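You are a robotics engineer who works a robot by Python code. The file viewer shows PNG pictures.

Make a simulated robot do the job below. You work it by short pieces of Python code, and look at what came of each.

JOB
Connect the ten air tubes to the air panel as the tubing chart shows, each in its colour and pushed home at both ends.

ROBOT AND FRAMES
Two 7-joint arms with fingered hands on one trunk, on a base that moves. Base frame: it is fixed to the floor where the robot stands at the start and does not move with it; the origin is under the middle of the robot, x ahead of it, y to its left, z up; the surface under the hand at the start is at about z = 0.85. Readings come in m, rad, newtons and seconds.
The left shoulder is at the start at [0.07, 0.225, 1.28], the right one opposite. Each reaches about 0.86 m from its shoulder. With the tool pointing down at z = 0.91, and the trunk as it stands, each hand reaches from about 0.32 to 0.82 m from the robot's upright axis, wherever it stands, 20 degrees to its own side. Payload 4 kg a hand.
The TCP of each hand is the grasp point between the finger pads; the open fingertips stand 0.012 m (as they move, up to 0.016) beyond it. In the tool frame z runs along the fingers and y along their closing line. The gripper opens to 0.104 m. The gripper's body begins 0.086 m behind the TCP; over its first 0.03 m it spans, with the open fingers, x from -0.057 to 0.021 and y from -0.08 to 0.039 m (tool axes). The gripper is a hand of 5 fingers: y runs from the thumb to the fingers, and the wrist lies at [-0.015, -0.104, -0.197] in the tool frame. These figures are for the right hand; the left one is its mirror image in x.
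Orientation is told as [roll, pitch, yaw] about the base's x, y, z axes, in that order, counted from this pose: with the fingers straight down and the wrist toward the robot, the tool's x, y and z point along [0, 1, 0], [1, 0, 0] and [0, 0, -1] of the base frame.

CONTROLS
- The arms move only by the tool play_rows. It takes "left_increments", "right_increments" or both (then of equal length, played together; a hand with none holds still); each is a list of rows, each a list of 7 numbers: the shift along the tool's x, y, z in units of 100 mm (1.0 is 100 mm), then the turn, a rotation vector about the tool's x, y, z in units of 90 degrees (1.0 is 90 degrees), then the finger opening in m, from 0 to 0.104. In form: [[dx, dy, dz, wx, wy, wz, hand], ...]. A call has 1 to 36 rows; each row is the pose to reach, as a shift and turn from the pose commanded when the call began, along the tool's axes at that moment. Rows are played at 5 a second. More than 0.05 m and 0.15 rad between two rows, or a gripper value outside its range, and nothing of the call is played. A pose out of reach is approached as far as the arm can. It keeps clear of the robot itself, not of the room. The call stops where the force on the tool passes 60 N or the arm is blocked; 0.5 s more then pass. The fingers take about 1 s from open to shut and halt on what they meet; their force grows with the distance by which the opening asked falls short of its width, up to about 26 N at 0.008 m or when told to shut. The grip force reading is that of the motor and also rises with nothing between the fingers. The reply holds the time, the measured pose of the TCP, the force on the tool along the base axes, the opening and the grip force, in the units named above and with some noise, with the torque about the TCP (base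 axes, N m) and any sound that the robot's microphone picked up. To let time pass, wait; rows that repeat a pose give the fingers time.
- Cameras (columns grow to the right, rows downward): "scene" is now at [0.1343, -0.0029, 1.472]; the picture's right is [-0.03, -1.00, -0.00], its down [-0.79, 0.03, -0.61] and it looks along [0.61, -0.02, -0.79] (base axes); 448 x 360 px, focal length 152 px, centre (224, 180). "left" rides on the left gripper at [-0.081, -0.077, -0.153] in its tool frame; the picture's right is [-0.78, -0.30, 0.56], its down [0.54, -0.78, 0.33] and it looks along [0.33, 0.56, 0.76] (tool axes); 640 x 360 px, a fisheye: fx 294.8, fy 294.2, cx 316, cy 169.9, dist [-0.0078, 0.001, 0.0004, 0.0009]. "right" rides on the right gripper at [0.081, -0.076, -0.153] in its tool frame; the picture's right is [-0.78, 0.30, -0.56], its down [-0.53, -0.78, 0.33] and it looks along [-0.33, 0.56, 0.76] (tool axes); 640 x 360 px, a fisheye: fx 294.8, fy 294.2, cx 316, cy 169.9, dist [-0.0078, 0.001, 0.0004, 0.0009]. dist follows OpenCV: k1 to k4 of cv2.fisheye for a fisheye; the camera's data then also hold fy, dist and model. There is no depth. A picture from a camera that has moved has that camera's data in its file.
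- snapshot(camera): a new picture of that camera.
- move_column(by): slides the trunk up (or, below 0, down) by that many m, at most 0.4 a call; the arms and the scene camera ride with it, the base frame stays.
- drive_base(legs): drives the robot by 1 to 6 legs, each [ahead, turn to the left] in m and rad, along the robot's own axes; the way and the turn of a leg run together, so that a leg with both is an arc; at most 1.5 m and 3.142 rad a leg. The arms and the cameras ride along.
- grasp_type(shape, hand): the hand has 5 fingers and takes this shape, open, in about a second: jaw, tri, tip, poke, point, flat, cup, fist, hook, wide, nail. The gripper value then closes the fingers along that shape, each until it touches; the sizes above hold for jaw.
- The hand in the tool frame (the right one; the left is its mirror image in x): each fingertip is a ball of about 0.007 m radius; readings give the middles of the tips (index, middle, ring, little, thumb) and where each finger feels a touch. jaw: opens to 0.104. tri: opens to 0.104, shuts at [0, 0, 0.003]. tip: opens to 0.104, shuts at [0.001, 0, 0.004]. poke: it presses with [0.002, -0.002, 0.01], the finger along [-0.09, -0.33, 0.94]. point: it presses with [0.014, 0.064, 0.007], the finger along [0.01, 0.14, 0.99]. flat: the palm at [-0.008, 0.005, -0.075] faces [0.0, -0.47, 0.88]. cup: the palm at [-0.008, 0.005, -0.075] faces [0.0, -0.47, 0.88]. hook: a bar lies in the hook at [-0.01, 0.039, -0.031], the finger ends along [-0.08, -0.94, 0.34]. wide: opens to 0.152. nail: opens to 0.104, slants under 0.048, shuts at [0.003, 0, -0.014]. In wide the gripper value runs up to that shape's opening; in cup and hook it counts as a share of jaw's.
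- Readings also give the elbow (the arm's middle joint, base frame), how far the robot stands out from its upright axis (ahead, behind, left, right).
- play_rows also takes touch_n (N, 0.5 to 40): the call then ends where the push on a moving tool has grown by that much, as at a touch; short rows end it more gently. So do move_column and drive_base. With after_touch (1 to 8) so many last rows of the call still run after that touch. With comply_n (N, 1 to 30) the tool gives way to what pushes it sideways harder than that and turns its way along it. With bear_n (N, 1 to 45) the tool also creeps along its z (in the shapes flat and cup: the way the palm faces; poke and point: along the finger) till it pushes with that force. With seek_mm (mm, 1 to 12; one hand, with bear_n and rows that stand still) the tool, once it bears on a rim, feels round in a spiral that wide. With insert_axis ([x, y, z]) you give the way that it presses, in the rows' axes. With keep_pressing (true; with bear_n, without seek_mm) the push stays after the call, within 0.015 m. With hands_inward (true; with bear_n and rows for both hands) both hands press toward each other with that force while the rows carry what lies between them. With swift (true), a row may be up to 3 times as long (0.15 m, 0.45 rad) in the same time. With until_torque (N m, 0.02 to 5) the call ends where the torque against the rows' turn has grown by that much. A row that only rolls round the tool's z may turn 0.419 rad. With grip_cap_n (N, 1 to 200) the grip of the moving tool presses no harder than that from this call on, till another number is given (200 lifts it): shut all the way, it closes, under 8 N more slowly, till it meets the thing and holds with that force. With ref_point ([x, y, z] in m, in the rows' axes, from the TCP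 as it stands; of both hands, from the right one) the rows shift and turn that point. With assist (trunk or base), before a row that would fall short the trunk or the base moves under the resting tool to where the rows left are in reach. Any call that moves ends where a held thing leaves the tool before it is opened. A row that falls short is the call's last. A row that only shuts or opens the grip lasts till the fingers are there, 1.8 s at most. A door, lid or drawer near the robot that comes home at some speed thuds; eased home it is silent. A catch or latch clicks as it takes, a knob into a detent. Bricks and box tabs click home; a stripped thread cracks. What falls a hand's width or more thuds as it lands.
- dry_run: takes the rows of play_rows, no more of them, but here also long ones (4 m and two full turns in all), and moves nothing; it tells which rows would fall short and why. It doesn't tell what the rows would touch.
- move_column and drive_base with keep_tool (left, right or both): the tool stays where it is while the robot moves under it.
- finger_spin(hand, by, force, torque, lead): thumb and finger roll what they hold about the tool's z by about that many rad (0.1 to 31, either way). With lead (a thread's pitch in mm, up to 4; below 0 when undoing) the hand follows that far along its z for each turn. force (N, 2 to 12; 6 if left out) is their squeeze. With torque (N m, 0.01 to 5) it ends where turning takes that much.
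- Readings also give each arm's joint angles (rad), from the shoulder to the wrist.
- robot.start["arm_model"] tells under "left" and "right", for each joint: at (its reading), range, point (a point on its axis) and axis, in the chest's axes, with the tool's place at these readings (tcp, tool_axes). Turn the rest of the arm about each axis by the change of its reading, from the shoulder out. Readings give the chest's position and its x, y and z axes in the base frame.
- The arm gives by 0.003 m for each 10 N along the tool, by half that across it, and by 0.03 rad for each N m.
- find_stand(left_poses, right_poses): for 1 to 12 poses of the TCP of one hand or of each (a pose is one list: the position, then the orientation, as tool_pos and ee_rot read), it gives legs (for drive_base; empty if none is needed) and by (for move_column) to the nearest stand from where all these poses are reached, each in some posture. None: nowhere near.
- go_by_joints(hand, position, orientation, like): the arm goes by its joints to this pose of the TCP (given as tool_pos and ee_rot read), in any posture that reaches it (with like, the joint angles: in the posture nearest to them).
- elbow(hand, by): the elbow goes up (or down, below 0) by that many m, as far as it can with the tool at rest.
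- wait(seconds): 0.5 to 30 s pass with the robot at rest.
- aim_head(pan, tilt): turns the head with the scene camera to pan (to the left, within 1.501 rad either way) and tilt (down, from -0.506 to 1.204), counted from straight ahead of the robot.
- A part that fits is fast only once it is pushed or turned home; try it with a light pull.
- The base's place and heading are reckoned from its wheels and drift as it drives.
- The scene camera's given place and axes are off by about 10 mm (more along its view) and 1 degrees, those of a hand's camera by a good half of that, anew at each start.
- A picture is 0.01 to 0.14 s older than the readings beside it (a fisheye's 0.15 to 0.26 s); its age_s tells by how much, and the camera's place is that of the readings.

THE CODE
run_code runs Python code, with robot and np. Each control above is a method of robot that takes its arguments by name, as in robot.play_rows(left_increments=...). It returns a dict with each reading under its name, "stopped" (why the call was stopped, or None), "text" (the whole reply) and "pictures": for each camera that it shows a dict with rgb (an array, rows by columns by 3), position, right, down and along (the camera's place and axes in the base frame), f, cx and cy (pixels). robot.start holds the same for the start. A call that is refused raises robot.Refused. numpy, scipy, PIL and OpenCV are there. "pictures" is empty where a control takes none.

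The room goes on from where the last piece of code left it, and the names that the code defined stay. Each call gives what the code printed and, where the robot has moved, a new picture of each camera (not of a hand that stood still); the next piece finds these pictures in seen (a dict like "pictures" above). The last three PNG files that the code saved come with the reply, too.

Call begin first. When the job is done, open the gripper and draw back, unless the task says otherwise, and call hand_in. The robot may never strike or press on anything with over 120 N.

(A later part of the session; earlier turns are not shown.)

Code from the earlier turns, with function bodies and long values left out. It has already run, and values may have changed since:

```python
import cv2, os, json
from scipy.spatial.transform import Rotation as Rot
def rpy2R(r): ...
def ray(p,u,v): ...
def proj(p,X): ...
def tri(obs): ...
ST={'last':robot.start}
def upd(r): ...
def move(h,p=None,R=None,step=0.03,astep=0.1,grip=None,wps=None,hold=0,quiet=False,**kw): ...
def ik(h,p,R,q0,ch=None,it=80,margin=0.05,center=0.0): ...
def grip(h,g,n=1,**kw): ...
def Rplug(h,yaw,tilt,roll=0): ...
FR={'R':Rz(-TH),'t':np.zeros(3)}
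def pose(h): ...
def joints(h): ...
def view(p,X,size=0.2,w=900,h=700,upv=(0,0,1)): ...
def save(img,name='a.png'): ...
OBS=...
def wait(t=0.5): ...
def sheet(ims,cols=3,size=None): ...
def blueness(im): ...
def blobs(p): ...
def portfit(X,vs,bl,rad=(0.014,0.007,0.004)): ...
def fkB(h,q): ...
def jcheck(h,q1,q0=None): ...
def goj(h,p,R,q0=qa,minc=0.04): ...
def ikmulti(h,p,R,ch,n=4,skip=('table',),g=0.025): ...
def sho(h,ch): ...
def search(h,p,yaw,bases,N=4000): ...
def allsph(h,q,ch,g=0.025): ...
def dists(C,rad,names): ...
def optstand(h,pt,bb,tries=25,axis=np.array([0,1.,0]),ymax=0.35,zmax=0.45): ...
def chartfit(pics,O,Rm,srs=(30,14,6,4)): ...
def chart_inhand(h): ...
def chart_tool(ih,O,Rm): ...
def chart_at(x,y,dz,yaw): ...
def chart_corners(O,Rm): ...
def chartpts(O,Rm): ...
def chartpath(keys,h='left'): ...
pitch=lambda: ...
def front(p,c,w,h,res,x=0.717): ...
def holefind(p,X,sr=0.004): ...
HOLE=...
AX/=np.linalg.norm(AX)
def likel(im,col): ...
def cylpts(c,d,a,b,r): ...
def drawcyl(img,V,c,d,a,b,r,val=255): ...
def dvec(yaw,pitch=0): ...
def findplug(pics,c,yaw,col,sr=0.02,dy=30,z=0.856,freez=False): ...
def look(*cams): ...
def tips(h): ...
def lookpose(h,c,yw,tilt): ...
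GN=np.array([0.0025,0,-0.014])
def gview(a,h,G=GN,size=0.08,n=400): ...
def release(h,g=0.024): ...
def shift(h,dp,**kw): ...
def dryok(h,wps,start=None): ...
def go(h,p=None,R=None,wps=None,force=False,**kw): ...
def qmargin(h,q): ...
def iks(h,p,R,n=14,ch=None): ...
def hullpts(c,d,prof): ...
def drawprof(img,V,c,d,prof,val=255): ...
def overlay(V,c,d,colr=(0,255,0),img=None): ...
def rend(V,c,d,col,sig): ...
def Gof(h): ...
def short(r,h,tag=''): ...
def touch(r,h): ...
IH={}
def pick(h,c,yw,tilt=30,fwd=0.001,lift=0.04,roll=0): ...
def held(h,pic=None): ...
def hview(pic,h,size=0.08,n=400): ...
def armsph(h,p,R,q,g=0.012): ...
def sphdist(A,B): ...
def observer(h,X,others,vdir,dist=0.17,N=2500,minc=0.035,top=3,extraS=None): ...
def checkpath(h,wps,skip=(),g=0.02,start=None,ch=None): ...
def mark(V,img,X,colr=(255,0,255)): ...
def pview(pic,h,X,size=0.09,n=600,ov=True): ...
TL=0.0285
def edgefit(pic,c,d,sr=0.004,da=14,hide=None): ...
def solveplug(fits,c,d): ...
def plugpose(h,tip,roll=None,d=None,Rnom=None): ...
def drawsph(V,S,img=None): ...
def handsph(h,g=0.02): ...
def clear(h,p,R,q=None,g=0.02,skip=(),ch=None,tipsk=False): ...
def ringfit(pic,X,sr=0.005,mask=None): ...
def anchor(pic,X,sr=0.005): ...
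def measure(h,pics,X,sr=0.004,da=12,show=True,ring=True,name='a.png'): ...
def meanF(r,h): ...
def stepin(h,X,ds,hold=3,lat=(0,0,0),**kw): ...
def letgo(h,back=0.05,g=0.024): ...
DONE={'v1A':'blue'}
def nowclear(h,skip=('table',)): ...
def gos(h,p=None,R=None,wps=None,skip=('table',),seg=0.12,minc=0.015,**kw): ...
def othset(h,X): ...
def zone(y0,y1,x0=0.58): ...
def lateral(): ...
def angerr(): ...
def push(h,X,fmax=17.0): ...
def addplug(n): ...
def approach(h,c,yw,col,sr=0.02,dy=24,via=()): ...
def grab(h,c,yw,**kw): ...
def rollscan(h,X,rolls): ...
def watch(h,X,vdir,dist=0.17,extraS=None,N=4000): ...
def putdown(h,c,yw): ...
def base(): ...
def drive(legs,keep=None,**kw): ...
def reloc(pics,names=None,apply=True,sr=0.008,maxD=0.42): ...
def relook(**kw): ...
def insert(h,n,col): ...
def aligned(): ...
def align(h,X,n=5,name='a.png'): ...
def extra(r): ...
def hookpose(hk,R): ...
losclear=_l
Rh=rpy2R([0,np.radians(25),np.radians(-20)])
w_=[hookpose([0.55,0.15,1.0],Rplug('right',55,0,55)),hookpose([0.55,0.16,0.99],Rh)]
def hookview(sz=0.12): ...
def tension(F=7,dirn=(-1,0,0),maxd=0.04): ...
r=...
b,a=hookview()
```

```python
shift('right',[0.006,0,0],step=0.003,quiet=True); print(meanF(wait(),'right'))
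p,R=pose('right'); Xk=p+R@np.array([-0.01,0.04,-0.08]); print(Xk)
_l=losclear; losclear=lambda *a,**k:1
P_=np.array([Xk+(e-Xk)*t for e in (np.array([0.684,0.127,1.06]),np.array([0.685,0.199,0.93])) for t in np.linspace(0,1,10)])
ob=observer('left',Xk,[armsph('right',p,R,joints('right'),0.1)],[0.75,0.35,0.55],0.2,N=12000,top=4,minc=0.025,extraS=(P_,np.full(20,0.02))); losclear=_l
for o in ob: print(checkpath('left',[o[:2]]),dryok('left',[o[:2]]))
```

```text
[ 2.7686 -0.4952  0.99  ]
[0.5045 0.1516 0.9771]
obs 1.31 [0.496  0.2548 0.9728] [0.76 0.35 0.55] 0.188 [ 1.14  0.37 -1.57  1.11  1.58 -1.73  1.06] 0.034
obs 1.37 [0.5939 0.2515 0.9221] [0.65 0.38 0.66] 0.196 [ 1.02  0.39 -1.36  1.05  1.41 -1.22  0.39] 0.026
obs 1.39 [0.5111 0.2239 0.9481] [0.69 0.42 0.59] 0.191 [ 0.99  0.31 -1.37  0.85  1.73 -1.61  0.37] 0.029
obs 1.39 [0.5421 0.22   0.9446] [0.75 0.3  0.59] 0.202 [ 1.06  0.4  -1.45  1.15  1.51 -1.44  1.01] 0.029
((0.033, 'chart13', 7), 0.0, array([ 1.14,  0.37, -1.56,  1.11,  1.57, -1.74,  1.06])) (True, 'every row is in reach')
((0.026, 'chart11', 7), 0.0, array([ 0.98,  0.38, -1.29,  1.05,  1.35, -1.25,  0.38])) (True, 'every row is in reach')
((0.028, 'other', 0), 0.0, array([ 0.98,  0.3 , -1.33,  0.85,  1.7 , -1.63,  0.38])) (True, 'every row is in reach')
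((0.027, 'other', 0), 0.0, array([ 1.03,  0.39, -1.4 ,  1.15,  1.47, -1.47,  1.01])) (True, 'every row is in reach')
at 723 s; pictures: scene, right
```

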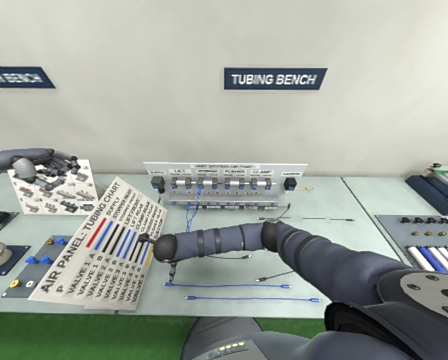

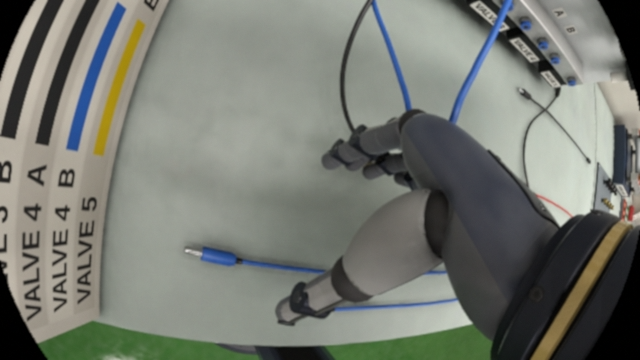

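```python
o=ob[0]; w_=[(o[0]+[0.03,0.04,0.2],o[1]),(o[0]+[0.01,0.01,0.07],o[1])]; print(checkpath('left',w_+[o[:2]]))
gos('left',wps=w_,seg=0.2); r=move('left',o[0]+[0,0,0.01],o[1],step=0.005,touch_n=3)
b,a=look('left','right'); V=view(b,Xk,0.11,900,900); save(V)
```

```text
((0.01, 'other', 0), 0.0015, array([ 1.19,  0.37, -1.66,  1.11,  1.65, -1.69,  1.06]))
Traceback (most recent call last):
  File "code110", line 3, in <module>
    gos('left',wps=w_,seg=0.2); r=move('left',o[0]+[0,0,0.01],o[1],step=0.005,touch_n=3)
    ~~~^^^^^^^^^^^^^^^^^^^^^^^
  File "code71", line 16, in gos
    r=_go(h,wps=w,skip=skip,minc=minc,**kw)
  File "code12", line 6, in go
    if w[0]<minc: raise Exception('clearance %s'%(w,))
                  ^^^^^^^^^^^^^^^^^^^^^^^^^^^^^^^^^^^^
Exception: clearance (0.009, 'other', 0)
at 728 s; pictures: scene, left
```

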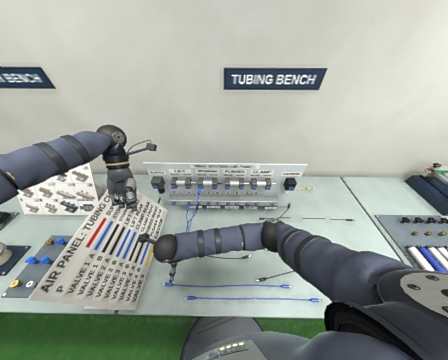

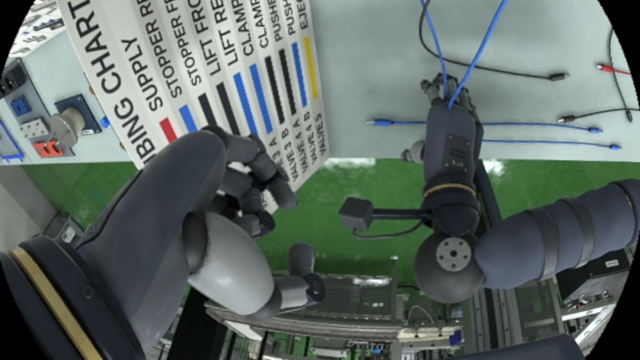

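```python
p_,R_l=pose('left'); w_=[(p_+[0.02,-0.01,-0.13],R_l)]; print(checkpath('left',w_))
gos('left',wps=w_,minc=0.02)
b,a=look('left','right'); V=view(b,Xk,0.11,900,900); img=V['rgb'].copy()
p,R=pose('right')
for k,t in enumerate(np.array(ST['last']['right_fingertips'])): uv=proj(V,p+R@t); cv2.circle(img,(int(uv[0]),int(uv[1])),4,(255,0,0),-1)
save(img)
```

```text
((0.029, 'panel', 20), 0.0, array([ 1.35,  0.31, -1.69,  0.93,  1.75, -1.79,  0.93]))
at 730 s; pictures: scene, left, a.png
```

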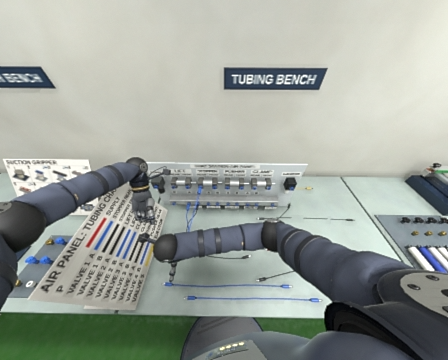

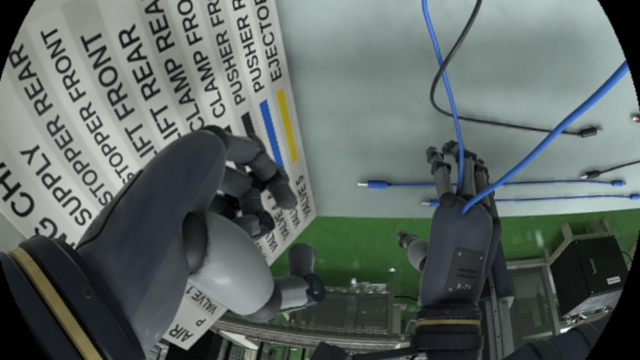

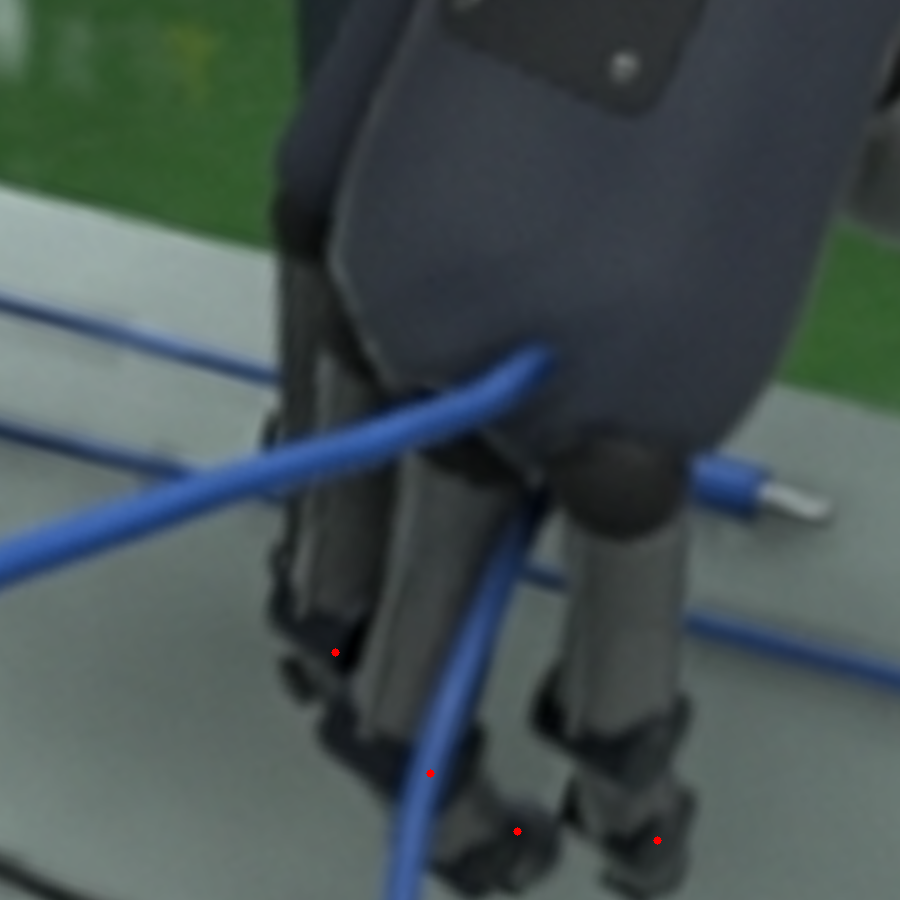

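```python
shift('left',[-0.02,0.02,0.12],quiet=True)
gos('left',[0.60,0.40,1.25],Rplug('left',-90,20,0),seg=0.3)
HK=np.array([-0.003,0.033,-0.083])
def Rhug(a,roll=0):
    a=np.radians(a); z=np.array([-np.sin(a),np.cos(a),0]); x=np.array([0,0,1.]); return Rot.from_rotvec([np.radians(roll),0,0]).as_matrix()@np.array([x,np.cross(z,x),z]).T
for a_,ro in ((60,0),(70,-25),(80,-25)):
    w_=[hookpose([0.53,0.16,0.99],Rhug(30,-50)),hookpose([0.53,0.16,0.99],Rhug(a_,ro)),hookpose([0.47,0.16,0.99],Rhug(a_,ro))]
    print(a_,ro,Rhug(a_,ro).T@[1,0,0],checkpath('right',w_,g=0.1),dryok('right',w_))
```

```text
60 0 [ 0.     0.5   -0.866] ((0.049, 'table', 2), 0.0, array([ 0.12,  0.32, -0.76,  1.48,  2.04, -0.98, -0.26])) (True, 'every row is in reach')
70 -25 [ 0.      0.342  -0.9397] ((0.049, 'table', 2), 0.0, array([ 0.41,  0.48, -1.06,  1.63,  1.81, -0.94,  0.36])) (True, 'every row is in reach')
80 -25 [ 0.      0.1736 -0.9848] ((0.049, 'table', 2), 0.0, array([ 0.45,  0.42, -1.03,  1.51,  1.9 , -1.17,  0.29])) (True, 'every row is in reach')
at 736 s; pictures: scene, left
```

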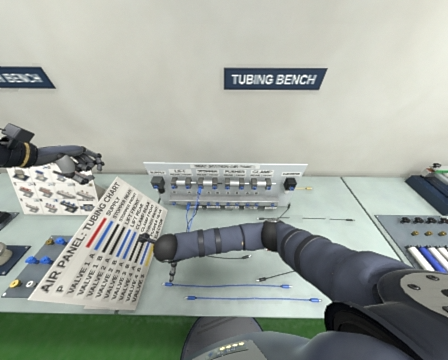

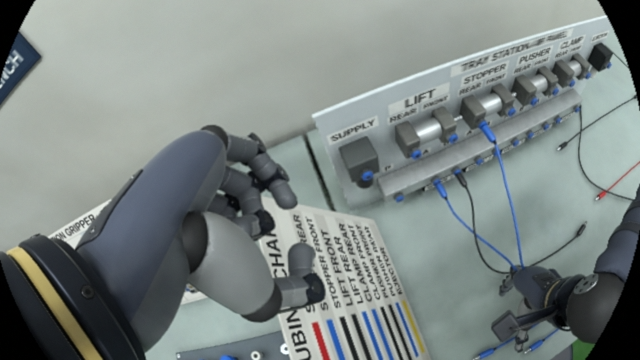

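```python
Rh=Rhug(72,-25)
r=move('right',wps=[hookpose([0.53,0.16,0.99],Rhug(30,-50)),hookpose([0.53,0.16,0.99],Rh)],step=0.008,astep=0.05,touch_n=5)
if not r['stopped']:
    r=move('right',*hookpose([0.46,0.165,0.995],Rh),step=0.003,touch_n=8); r=wait(1); print(meanF(r,'right'),np.array(r['right_fingertips'])[:3].tolist())
b,a=hookview()
```

```text
right t 743.6 pos [0.4419 0.1575 0.9939] rpy [81.5 23.7 70.2] F [0.  0.1 0.3] gap 0.1016 gf 0.1 q [ 0.69  0.5  -1.3   1.42  2.17 -0.94  0.16] stop None 
right t 747.3 pos [0.4052 0.1588 0.9978] rpy [82.  24.1 69.9] F [ 3.2  0.8 -1.3] gap 0.1042 gf 0.1 q [ 0.67  0.53 -1.35  1.55  2.13 -0.83  0.22] stop stopped in row 16 (right hand): the force on the tool changed by as much as was asked; the commanded pose now lies on the row's line, as far along as the tool got 
[ 3.8899  0.3508 -0.9   ] [[0.0061, 0.0583, 0.0028], [-0.011, 0.0593, 0.0038], [-0.0274, 0.0604, -0.0005]]
at 749 s; pictures: scene, right, a.png
```

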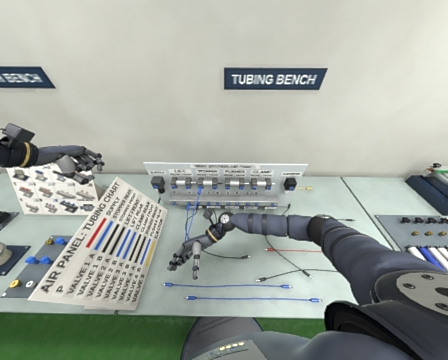

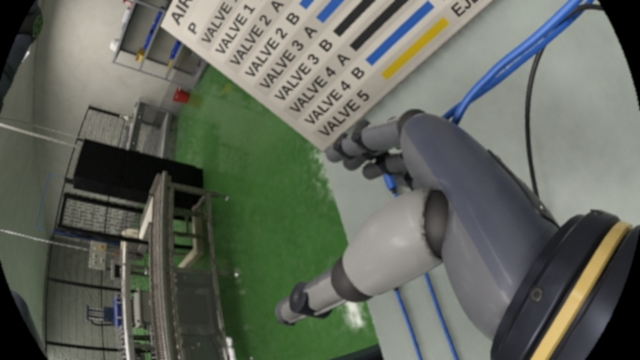

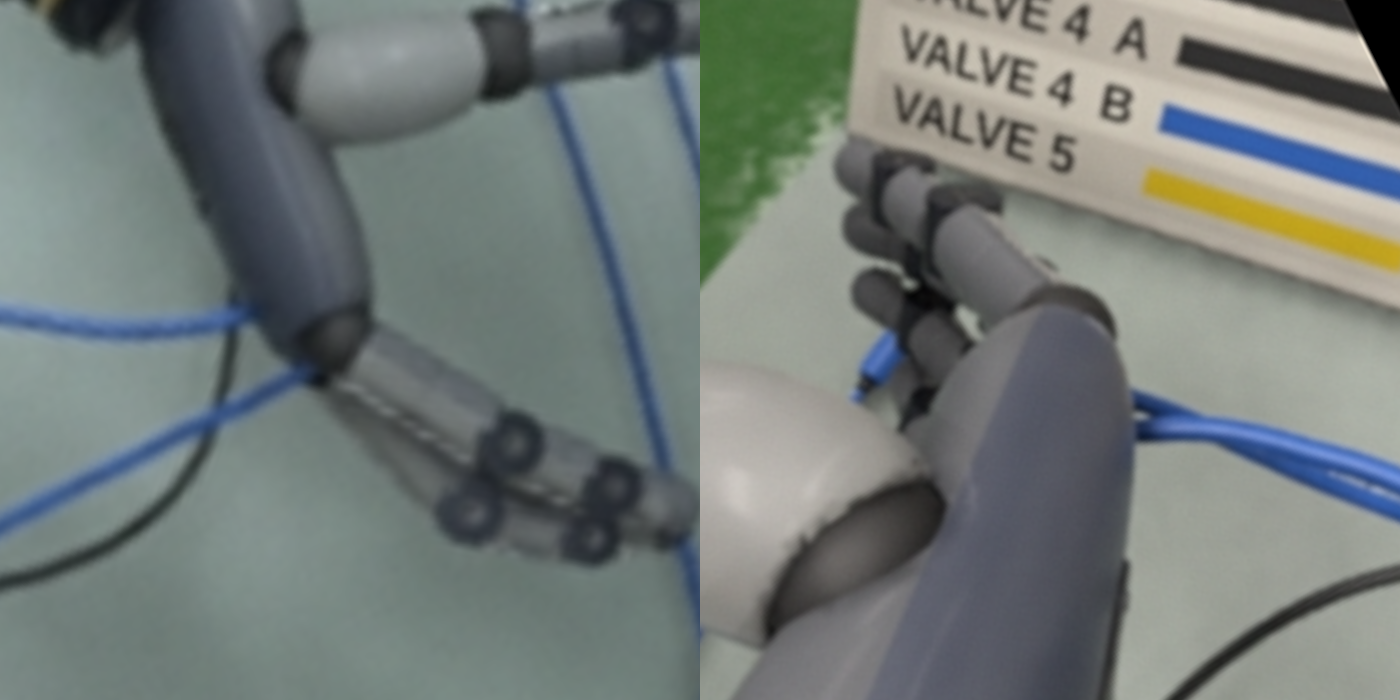

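```python
shift('right',[0.03,0,0],step=0.006,quiet=True)
Rh=Rhug(92,-25); w_=[hookpose([0.52,0.162,0.99],Rh),hookpose([0.46,0.162,0.99],Rh)]; print(checkpath('right',w_,g=0.1),dryok('right',w_))
r=move('right',*w_[0],step=0.008,astep=0.04,touch_n=5,quiet=True)
r=move('right',*w_[1],step=0.003,touch_n=5,quiet=True)
def ramp(Fmax,dirn=(-1,0,0),n=20,hold=4):
    log=[]; fm=0
    for i in range(n):
        r=shift('right',np.array(dirn)*0.002,step=0.002,hold=hold,quiet=True); f=np.linalg.norm(meanF(r,'right')); log.append('%.1f%s'%(f,extra(r))); fm=max(fm,f)
        if f>Fmax or (fm>5 and f<1.5) or r['stopped']: break
    print(' '.join(log),'F',np.round(meanF(r,'right'),1),pose('right')[0]); return f
f=ramp(19); r=wait(3); print(meanF(r,'right'))
b,a=hookview()
```

```text
((0.036, 'c_stopF', 19), 0.0, array([ 0.57,  0.37, -1.14,  1.36,  2.05, -1.34,  0.2 ])) (True, 'every row is in reach')
4.5 6.4 7.6 8.2 9.5 10.7 12.0 13.2 14.1 1.6 0.3 F [ 0.  -0.2 -0.2] [0.3873 0.1301 1.0061]
[0.2614 0.0236 0.11  ]
at 776 s; pictures: scene, right, a.png
```

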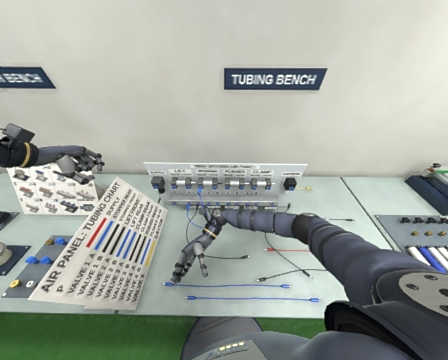

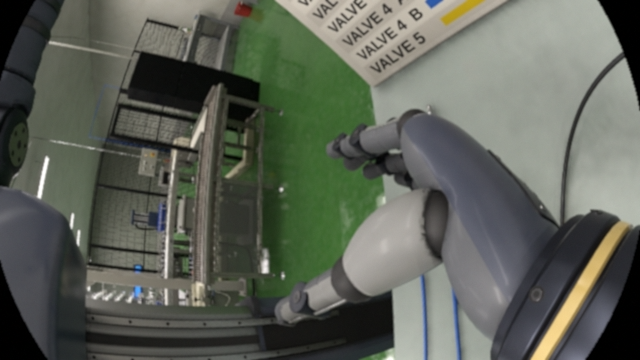

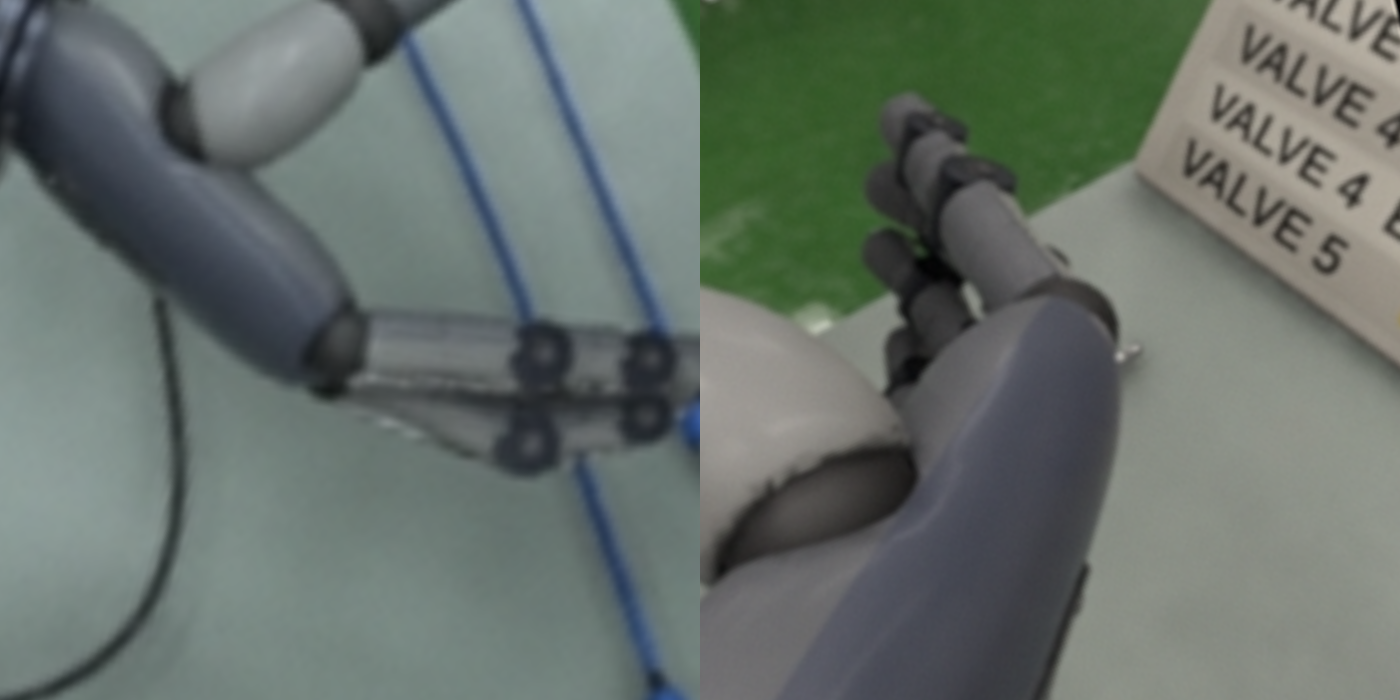

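```python
r=move('right',wps=[([0.43,0.05,1.02],Rhug(60,-35)),([0.48,-0.03,1.04],Rplug('right',85,25,15))],step=0.01,astep=0.06,touch_n=4)
r=upd(robot.grasp_type(shape='nail',hand='right')); grip('right',0.024,3)
gos('left',[0.57,0.22,1.08],Rplug('left',-30,35,15),seg=0.15,minc=0.02)
a,b=look('right','left')
save(sheet([view(b,HOLE[n]-0.01*AX,0.07,400,400,upv=AX) for n in ('v1A','v1B','stopR')]+[view(a,HOLE[n]-0.01*AX,0.07,400,400) for n in ('v1A','v1B','stopR')],3),'a.png')
```

```text
right t 783.1 pos [ 0.4752 -0.0218  1.0373] rpy [29.2 18.6  0.5] F [-0.1  0.1  0.4] gap 0.1039 gf 0.1 q [ 0.69  1.14 -1.35  2.51  0.46 -1.14  2.  ] stop None right hand out of reach, approached as far as the arm can: row 27 (row 27: joint 4 at its end (1 is at the shoulder); short by 0.005 m and 0.052 rad)
at 791 s; pictures: scene, right, left, a.png
```

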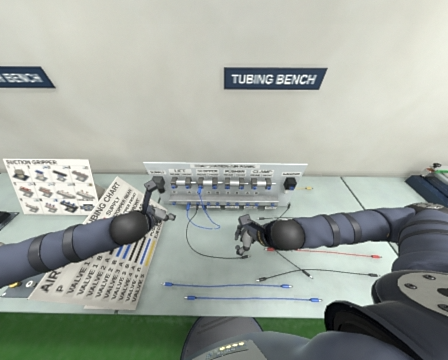

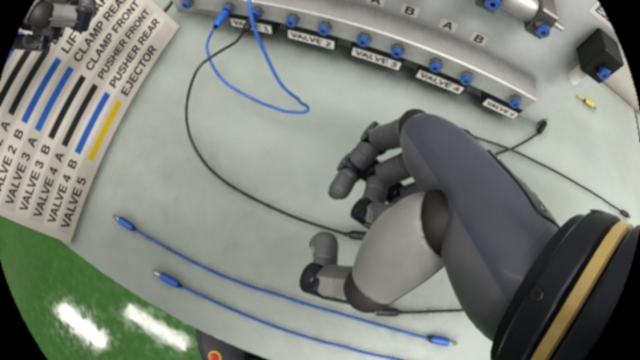

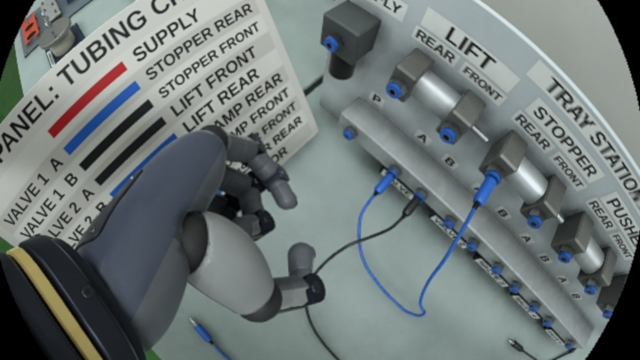

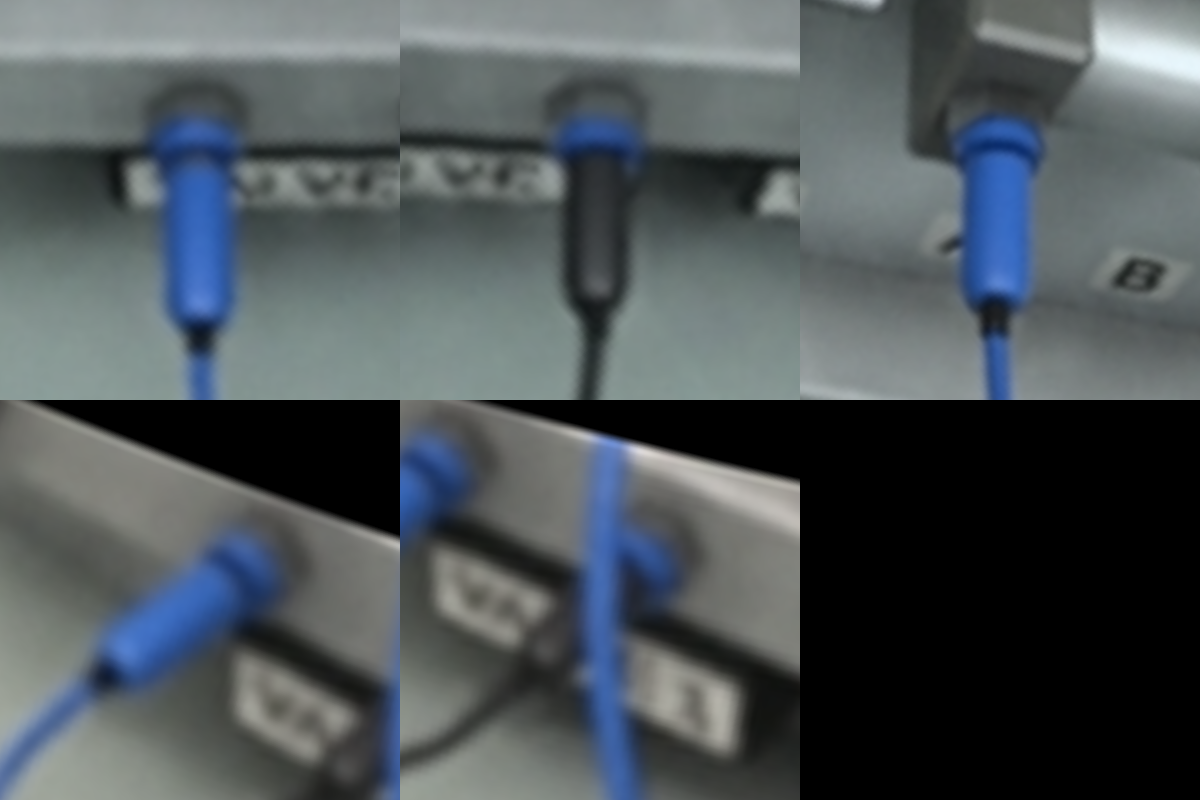

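```python
gos('right',[0.58,-0.22,1.08],Rplug('right',70,25,10),seg=0.2)
relook()
def regrip_pose(h,n,roll,tilt=30,out=0.0):
    R=Rplug(h,-0.46,tilt,roll); return HOLE[n]-(0.0145+out)*AX-R@(Gof(h)+[0,-0.002,0.0005]),R
for ro in (20,30,40,50):
    p,R=regrip_pose('left','v1A',ro,out=0.003); print(ro,clear('left',p,R,g=0.024,tipsk=True,skip=('p_v1A',)),clear('left',p,R,g=0.024,skip=('p_v1A','c_v1A')),checkpath('left',[(p-0.05*R[:,2],R)]),dryok('left',[(p-0.05*R[:,2],R),(p+0.012*AX,R)]))
```

```text
Traceback (most recent call last):
  File "code116", line 2, in <module>
    gos('right',[0.58,-0.22,1.08],Rplug('right',70,25,10),seg=0.2)
    ~~~^^^^^^^^^^^^^^^^^^^^^^^^^^^^^^^^^^^^^^^^^^^^^^^^^^^^^^^^^^^
  File "code71", line 5, in gos
    if not ok: raise Exception(t)
               ^^^^^^^^^^^^^^^^^^
Exception: right hand would fall short: row 1, 2, 3, 4 (row 1: joint 4 at its end (1 is at the shoulder); short by 0.029 m and 0.052 rad; another posture of the arm reaches the last pose; with assist the robot looks for a place from which the rows are in reach)
at 791 s; pictures: scene
```

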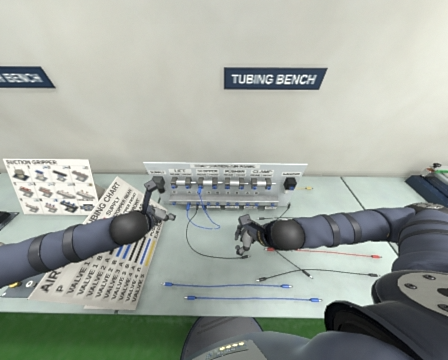

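```python
import time
a,b,c=look('scene','left','right')
save(sheet([a['rgb'],b['rgb'],c['rgb']],2),'a.png')
print(base(),pose('left'),pose('right'),joints('left'),joints('right'),DONE,GN,TL, OBS.keys())
```

```text
[ 0.1212 -0.0034 18.0105  1.3763] (array([0.5704, 0.2198, 1.0796]), array([[-0.7819,  0.4861,  0.3902],
       [ 0.2869,  0.8364, -0.467 ],
       [-0.5534, -0.2532, -0.7935]])) (array([ 0.4751, -0.0219,  1.0372]), array([[ 0.1431,  0.9476, -0.2858],
       [ 0.8754,  0.0136,  0.4833],
       [ 0.4618, -0.3193, -0.8275]])) [ 1.213  0.724 -1.606  2.168  0.534 -1.386  2.559] [ 0.689  1.143 -1.351  2.512  0.459 -1.145  2.002] {'v1A': 'blue', 'stopR': 'blue', 'v1B': 'black'} [ 0.0025  0.     -0.014 ] 0.0285 dict_keys(['table', 'wall', 'panel', 'cyl', 'man', 'conv', 'conv2', 'grp', 'chart2', 'chart10', 'chart11', 'chart12', 'chart13', 'chart14', 'chart15', 'pbase', 'gusL0', 'gusR0', 'gusL1', 'gusR1', 'gusL2', 'gusR2', 'gusL3', 'gusR3', 'supb', 'ejb', 'c_supply', 'c_liftR', 'c_liftF', 'c_stopR', 'c_stopF', 'c_pushR', 'c_pushF', 'c_clampR', 'c_clampF', 'c_ejector', 'c_P', 'c_v1A', 'c_v1B', 'c_v2A', 'c_v2B', 'c_v3A', 'c_v3B', 'c_v4A', 'c_v4B', 'c_v5', 'p_v1A', 'p_stopR', 'p_v1B'])
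at 791 s; pictures: scene, a.png
```

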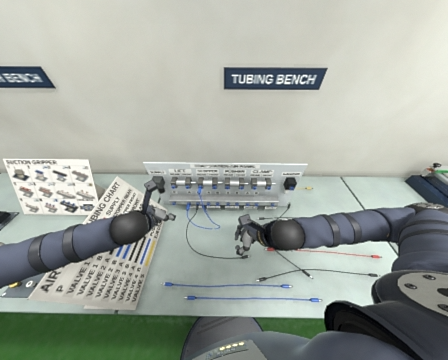

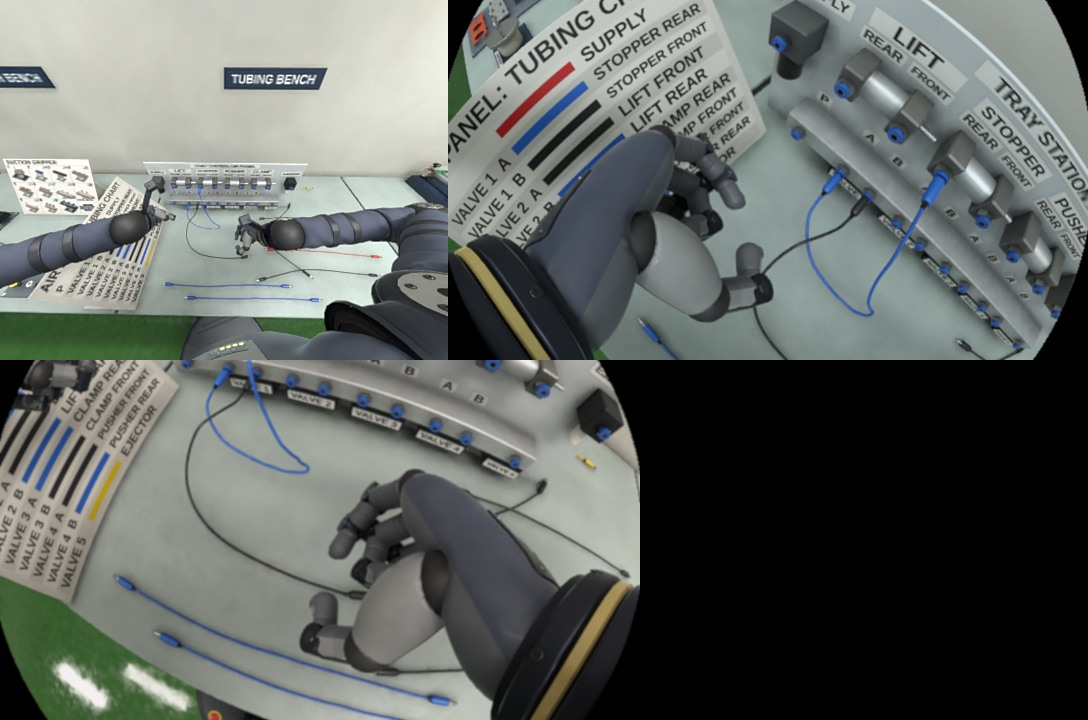

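```python
X0=np.array([0.65,0.12,0.95])
V1=view(b,X0,0.36,700,700); V2=view(c,X0,0.36,700,700)
save(np.hstack([V1['rgb'],V2['rgb']]),'a.png')
print(b['position'],c['position'])
```

```text
[0.5452 0.2038 1.2694] [ 0.4552 -0.0224  1.2225]
at 791 s; pictures: a.png
```

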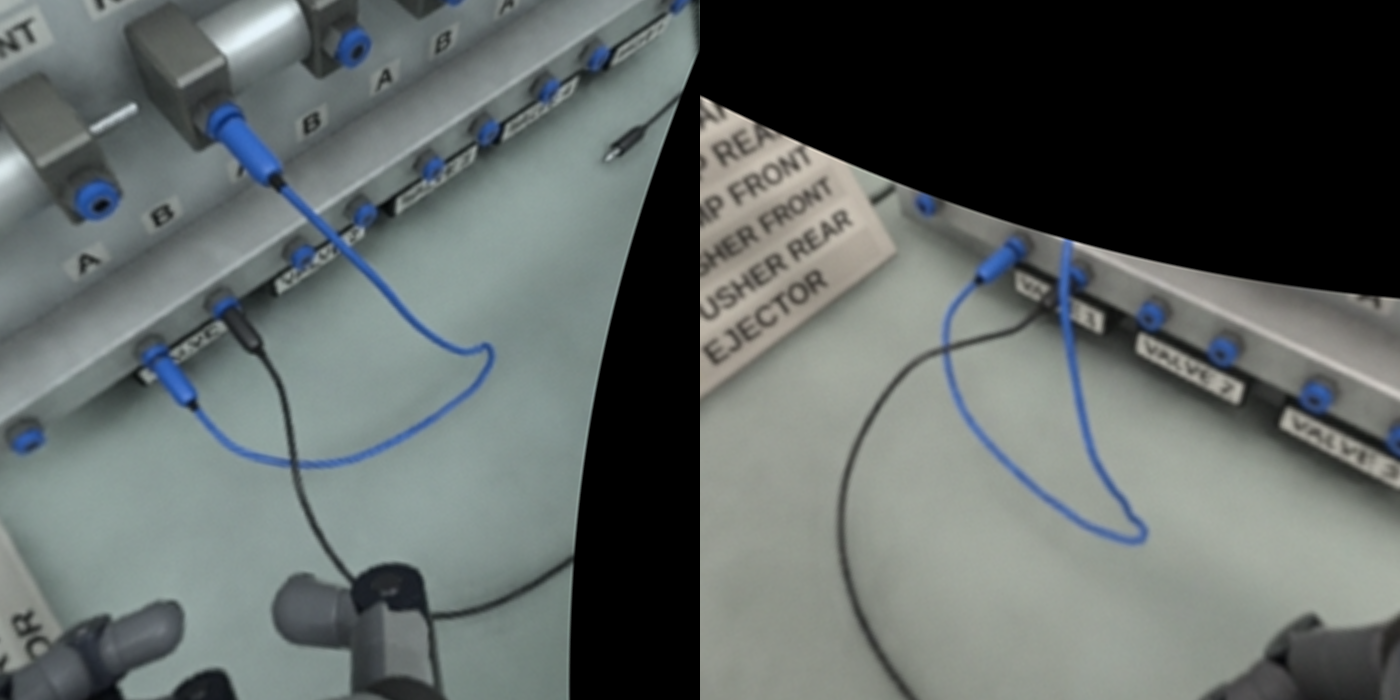

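```python
def dens(P,n=200):
    P=np.array(P,float); s=np.r_[0,np.cumsum(np.linalg.norm(np.diff(P,axis=0),axis=1))]; t=np.linspace(0,s[-1],n)
    return np.c_[[np.interp(t,s,P[:,k]) for k in range(P.shape[1])]].T
def curve3(V1,P1,V2,P2,n=25):
    A=dens(P1,n); Bq=dens(P2,300); out=[]
    for u in A:
        o,d=ray(V1,*u); best=[]
        es=[]
        for w in Bq:
            o2,d2=ray(V2,*w); nn=np.cross(d,d2); es.append((o2-o)@nn/np.linalg.norm(nn))
        es=np.array(es); idx=np.where(es[:-1]*es[1:]<=0)[0]
        out.append([(int(i),np.round(tri([(V1,*u),(V2,*Bq[i])])[0],3)) for i in idx])
    return out
P1=[(195,405),(220,437),(260,460),(320,466),(380,451),(440,416),(478,385),(491,358),(484,346),(462,352),(430,335),(380,280),(330,230),(282,187)]
P2=[(977,282),(953,310),(945,350),(960,405),(1010,465),(1070,517),(1120,540),(1145,533),(1130,510),(1097,465),(1078,400),(1068,320),(1067,245)]
P2=[(u-700,v) for u,v in P2]
for o in curve3(V1,P1,V2,P2): print(o)
```

```text
[(206, array([0.831, 0.193, 0.565]))]
[(9, array([0.669, 0.198, 0.927])), (153, array([0.926, 0.186, 0.214]))]
[(18, array([0.656, 0.195, 0.926])), (136, array([0.809, 0.183, 0.447]))]
[(29, array([0.644, 0.19 , 0.919])), (114, array([0.722, 0.178, 0.642]))]
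[(37, array([0.633, 0.181, 0.919])), (97, array([0.674, 0.17 , 0.756]))]
[(51, array([0.626, 0.17 , 0.907])), (73, array([0.637, 0.165, 0.857]))]
[(58, array([0.617, 0.158, 0.911])), (60, array([0.618, 0.158, 0.907]))]
[(58, array([0.608, 0.148, 0.928])), (60, array([0.609, 0.148, 0.925]))]
[(56, array([0.6  , 0.139, 0.948])), (63, array([0.601, 0.137, 0.936]))]
[(44, array([0.593, 0.133, 0.978])), (86, array([0.603, 0.118, 0.915]))]
[(33, array([0.587, 0.128, 1.003])), (101, array([0.602, 0.102, 0.909]))]
[(27, array([0.584, 0.122, 1.018])), (118, array([0.602, 0.084, 0.901]))]
[(20, array([0.582, 0.116, 1.032])), (133, array([0.603, 0.067, 0.899]))]
[(10, array([0.583, 0.111, 1.044])), (151, array([0.609, 0.048, 0.892]))]
[(0, array([0.589, 0.108, 1.049])), (163, array([0.621, 0.039, 0.889])), (187, array([0.614, 0.055, 0.925])), (202, array([0.61 , 0.064, 0.947]))]
[(206, array([0.619, 0.071, 0.936]))]
[(232, array([0.626, 0.086, 0.962]))]
[(253, array([0.633, 0.095, 0.983]))]
[(273, array([0.639, 0.102, 1.002]))]
[(290, array([0.646, 0.108, 1.017]))]
[]
[]
[]
[]
[]
at 791 s; pictures: none, as the robot has not moved
```

```python
def regrip_pose(h,n,roll,tilt=30,out=0.0):
    R=Rplug(h,-0.46,tilt,roll); return HOLE[n]-(0.0145+out)*AX-R@(Gof(h)+[0,-0.002,0.0005]),R
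print(IH)
for ro in (0,10,20,30,40,50,60):
  for ti in (30,40):
    p,R=regrip_pose('left','v1A',ro,ti,0.003); q,e=ik('left',p,R,joints('left'),it=60,center=0.03)
    print(ro,ti,clear('left',p,R,q,0.024,('table','p_v1A','c_v1A'),tipsk=True),round(e,4),q.round(2))
for w in ([([0.56,-0.06,1.06],pose('right')[1])],[([0.56,-0.06,1.06],pose('right')[1]),([0.60,-0.15,1.05],Rplug('right',60,25,10))]):
    print(dryok('right',w),checkpath('right',w))
```

```text
{'right': (array([ 0.0017, -0.0031, -0.012 ]), array([ 0.897 , -0.0373,  0.4405])), 'left': (array([-0.0001, -0.003 , -0.0109]), array([-0.911 , -0.0671,  0.4068]))}
0 30 (0.003, 'p_v1B', 15) 0.0 [ 0.83 -0.01 -1.36  1.03  0.03 -1.52  2.58]
0 40 (0.0, 'p_v1B', 15) 0.0 [ 0.73  0.02 -1.29  1.09 -0.21 -1.46  2.68]
10 30 (0.009, 'p_v1B', 15) 0.0 [ 0.83  0.07 -1.31  1.13  0.15 -1.45  2.58]
10 40 (0.007, 'p_v1B', 15) 0.0 [ 0.72  0.08 -1.22  1.18 -0.1  -1.39  2.68]
20 30 (0.016, 'p_v1B', 15) 0.0 [ 0.83  0.13 -1.26  1.19  0.28 -1.35  2.58]
20 40 (0.013, 'p_v1B', 15) 0.0 [ 0.7   0.13 -1.16  1.25  0.02 -1.3   2.68]
30 30 (0.022, 'p_v1B', 15) 0.0 [ 0.82  0.2  -1.22  1.22  0.42 -1.24  2.56]
30 40 (0.019, 'p_v1B', 15) 0.0 [ 0.69  0.19 -1.1   1.29  0.16 -1.21  2.67]
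40 30 (0.026, 'cyl', 20) 0.0 [ 0.82  0.25 -1.19  1.23  0.59 -1.12  2.53]
40 40 (0.025, 'p_v1B', 15) 0.0 [ 0.68  0.24 -1.06  1.3   0.32 -1.1   2.66]
50 30 (0.018, 'cyl', 20) 0.0 [ 0.82  0.3  -1.19  1.21  0.79 -0.99  2.46]
50 40 (0.027, 'chart14', 32) 0.0 [ 0.68  0.28 -1.04  1.3   0.51 -0.98  2.62]
60 30 (0.013, 'cyl', 20) 0.0 [ 0.84  0.35 -1.22  1.17  1.05 -0.86  2.36]
60 40 (0.019, 'chart15', 32) 0.0 [ 0.69  0.33 -1.06  1.27  0.73 -0.85  2.57]
(True, 'every row is in reach') ((0.098, 'c_pushF', 3), 0.0063, array([ 0.74,  1.27, -1.16,  2.33,  0.83, -0.97,  1.7 ]))
(True, 'every row is in reach') ((0.073, 'c_clampF', 3), 0.0063, array([ 0.53,  1.38, -1.06,  2.4 ,  0.44, -1.2 ,  2.23]))
at 791 s; pictures: scene
```

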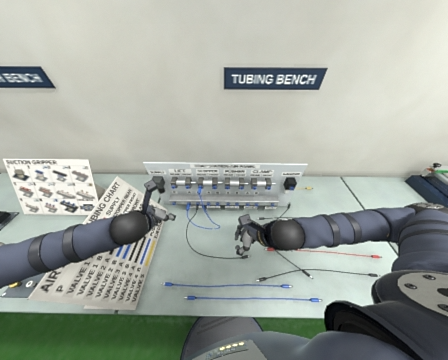

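```python
gos('right',wps=[([0.56,-0.06,1.06],pose('right')[1])])
p,R=regrip_pose('left','v1A',40,30,0.003)
gos('left',wps=[([0.62,0.24,1.02],R),(p-0.035*R[:,2],R)],skip=('table','p_v1A'))
X=HOLE['v1A']
print(watch('left',X,[-0.45,-0.8,0.35],dist=0.2,extraS=zone(0.02,0.2)))
pl,pr=look('left','right'); reloc([pl,pr])
pl,pr=look('left','right')
save(sheet([view(p_,X-0.015*AX,0.09,600,600)['rgb'] for p_ in (pl,pr)],2),'a.png')
```

```text
elbow up (0.036, 'chart15', 32) [ 1.27  0.69 -1.69  2.    0.7  -1.24  2.79]
elbow up (0.021, 'chart15', 32) [ 1.34  0.64 -1.8   1.81  0.91 -1.05  2.97]
elbow up (0.033, 'chart15', 32) [ 1.4   0.63 -1.86  1.82  0.93 -1.02  3.  ]
obs 1.92 [0.5013 0.1459 0.9439] [-0.53 -0.79  0.31] 0.276 [ 0.01  0.51 -0.79  1.83  0.83 -0.54  2.45] 0.041
obs 1.98 [0.5303 0.157  0.9765] [-0.51 -0.79  0.34] 0.281 [-0.13  0.26 -0.5   1.9   0.74 -0.77  2.61] 0.07
obs 2.06 [0.5307 0.1413 0.9643] [-0.51 -0.76  0.4 ] 0.296 [-0.18  0.19 -0.46  1.96  0.47 -0.92  2.6 ] 0.067
obs 2.09 [0.5373 0.1372 0.9673] [-0.52 -0.77  0.37] 0.304 [-0.23  0.15 -0.41  1.95  0.48 -0.84  2.58] 0.067
obs 2.1 [0.5199 0.1409 0.9451] [-0.57 -0.73  0.37] 0.3 [-0.2   0.26 -0.54  1.9   0.37 -0.68  2.48] 0.047
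True
reloc [0.0011 0.0004 0.0045] n 4 err px 0.52
at 804 s; pictures: scene, right, left, a.png
```

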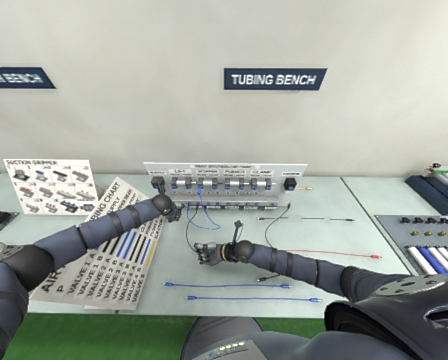

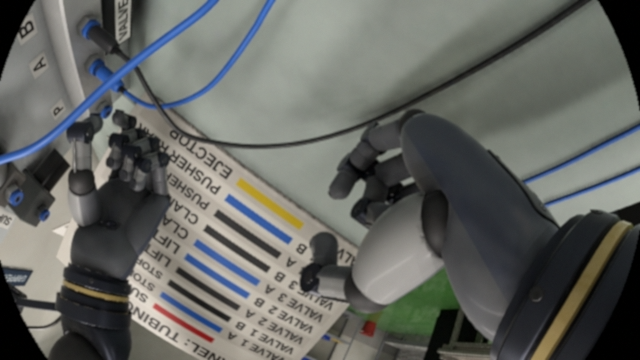

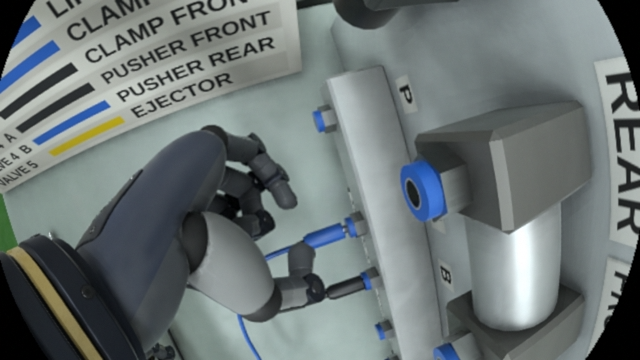

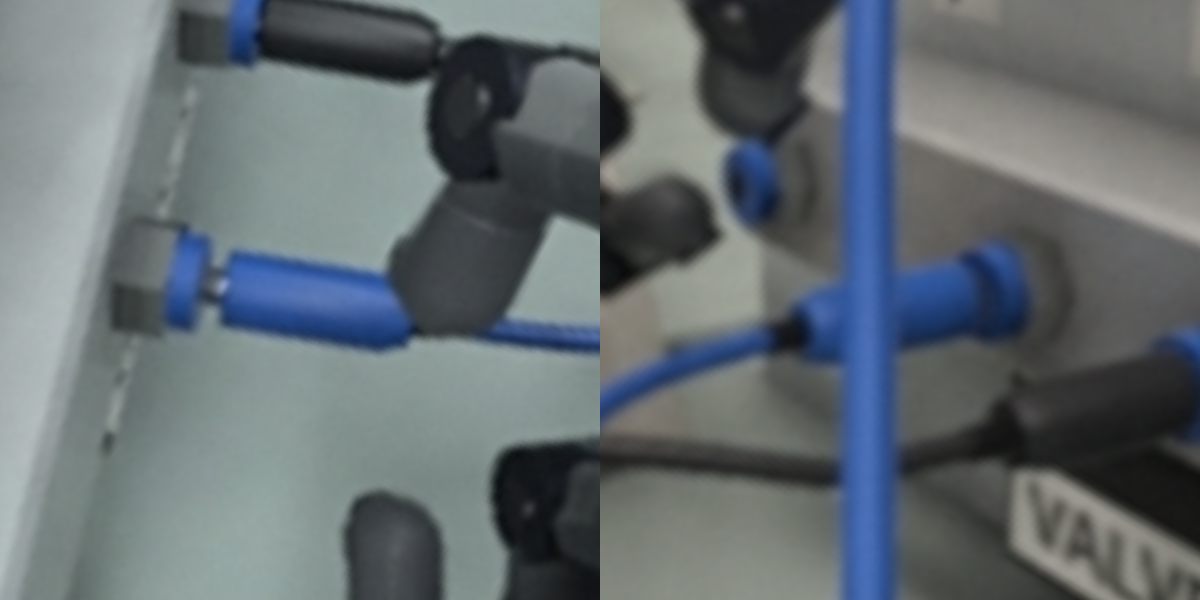

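```python
p,R=regrip_pose('left','v1A',40,30,0.003)
r=move('left',p,R,step=0.005,touch_n=3,quiet=True); short(r,'left','in')
pl,pr=look('left','right')
IH['left']=(R.T@(X-0.0175*AX-pose('left')[0]),R.T@AX)
ims=[]
for p_ in (pl,pr):
    V=view(p_,X-0.015*AX,0.09,600,600); im=V['rgb'].copy()
    for Y in (X,X-0.0175*AX,pose('left')[0]+pose('left')[1]@Gof('left')): mark(V,im,Y)
    ims.append(im)
save(sheet(ims,2),'a.png'); print(tips('left'),touch(r,'left'))
```

```text
in G [0.6987 0.201  0.9307] F [-0.1  0.9  0.1] gap 0.0239 gf 0.0 touch  [-, [0.0078, 0.0008, -0.0234], -] 
(array([-0.0028,  0.0189, -0.013 ]), array([-0.0022, -0.0203, -0.0144]))  [-, [0.0078, 0.0008, -0.0234], -]
at 807 s; pictures: scene, left, a.png
```

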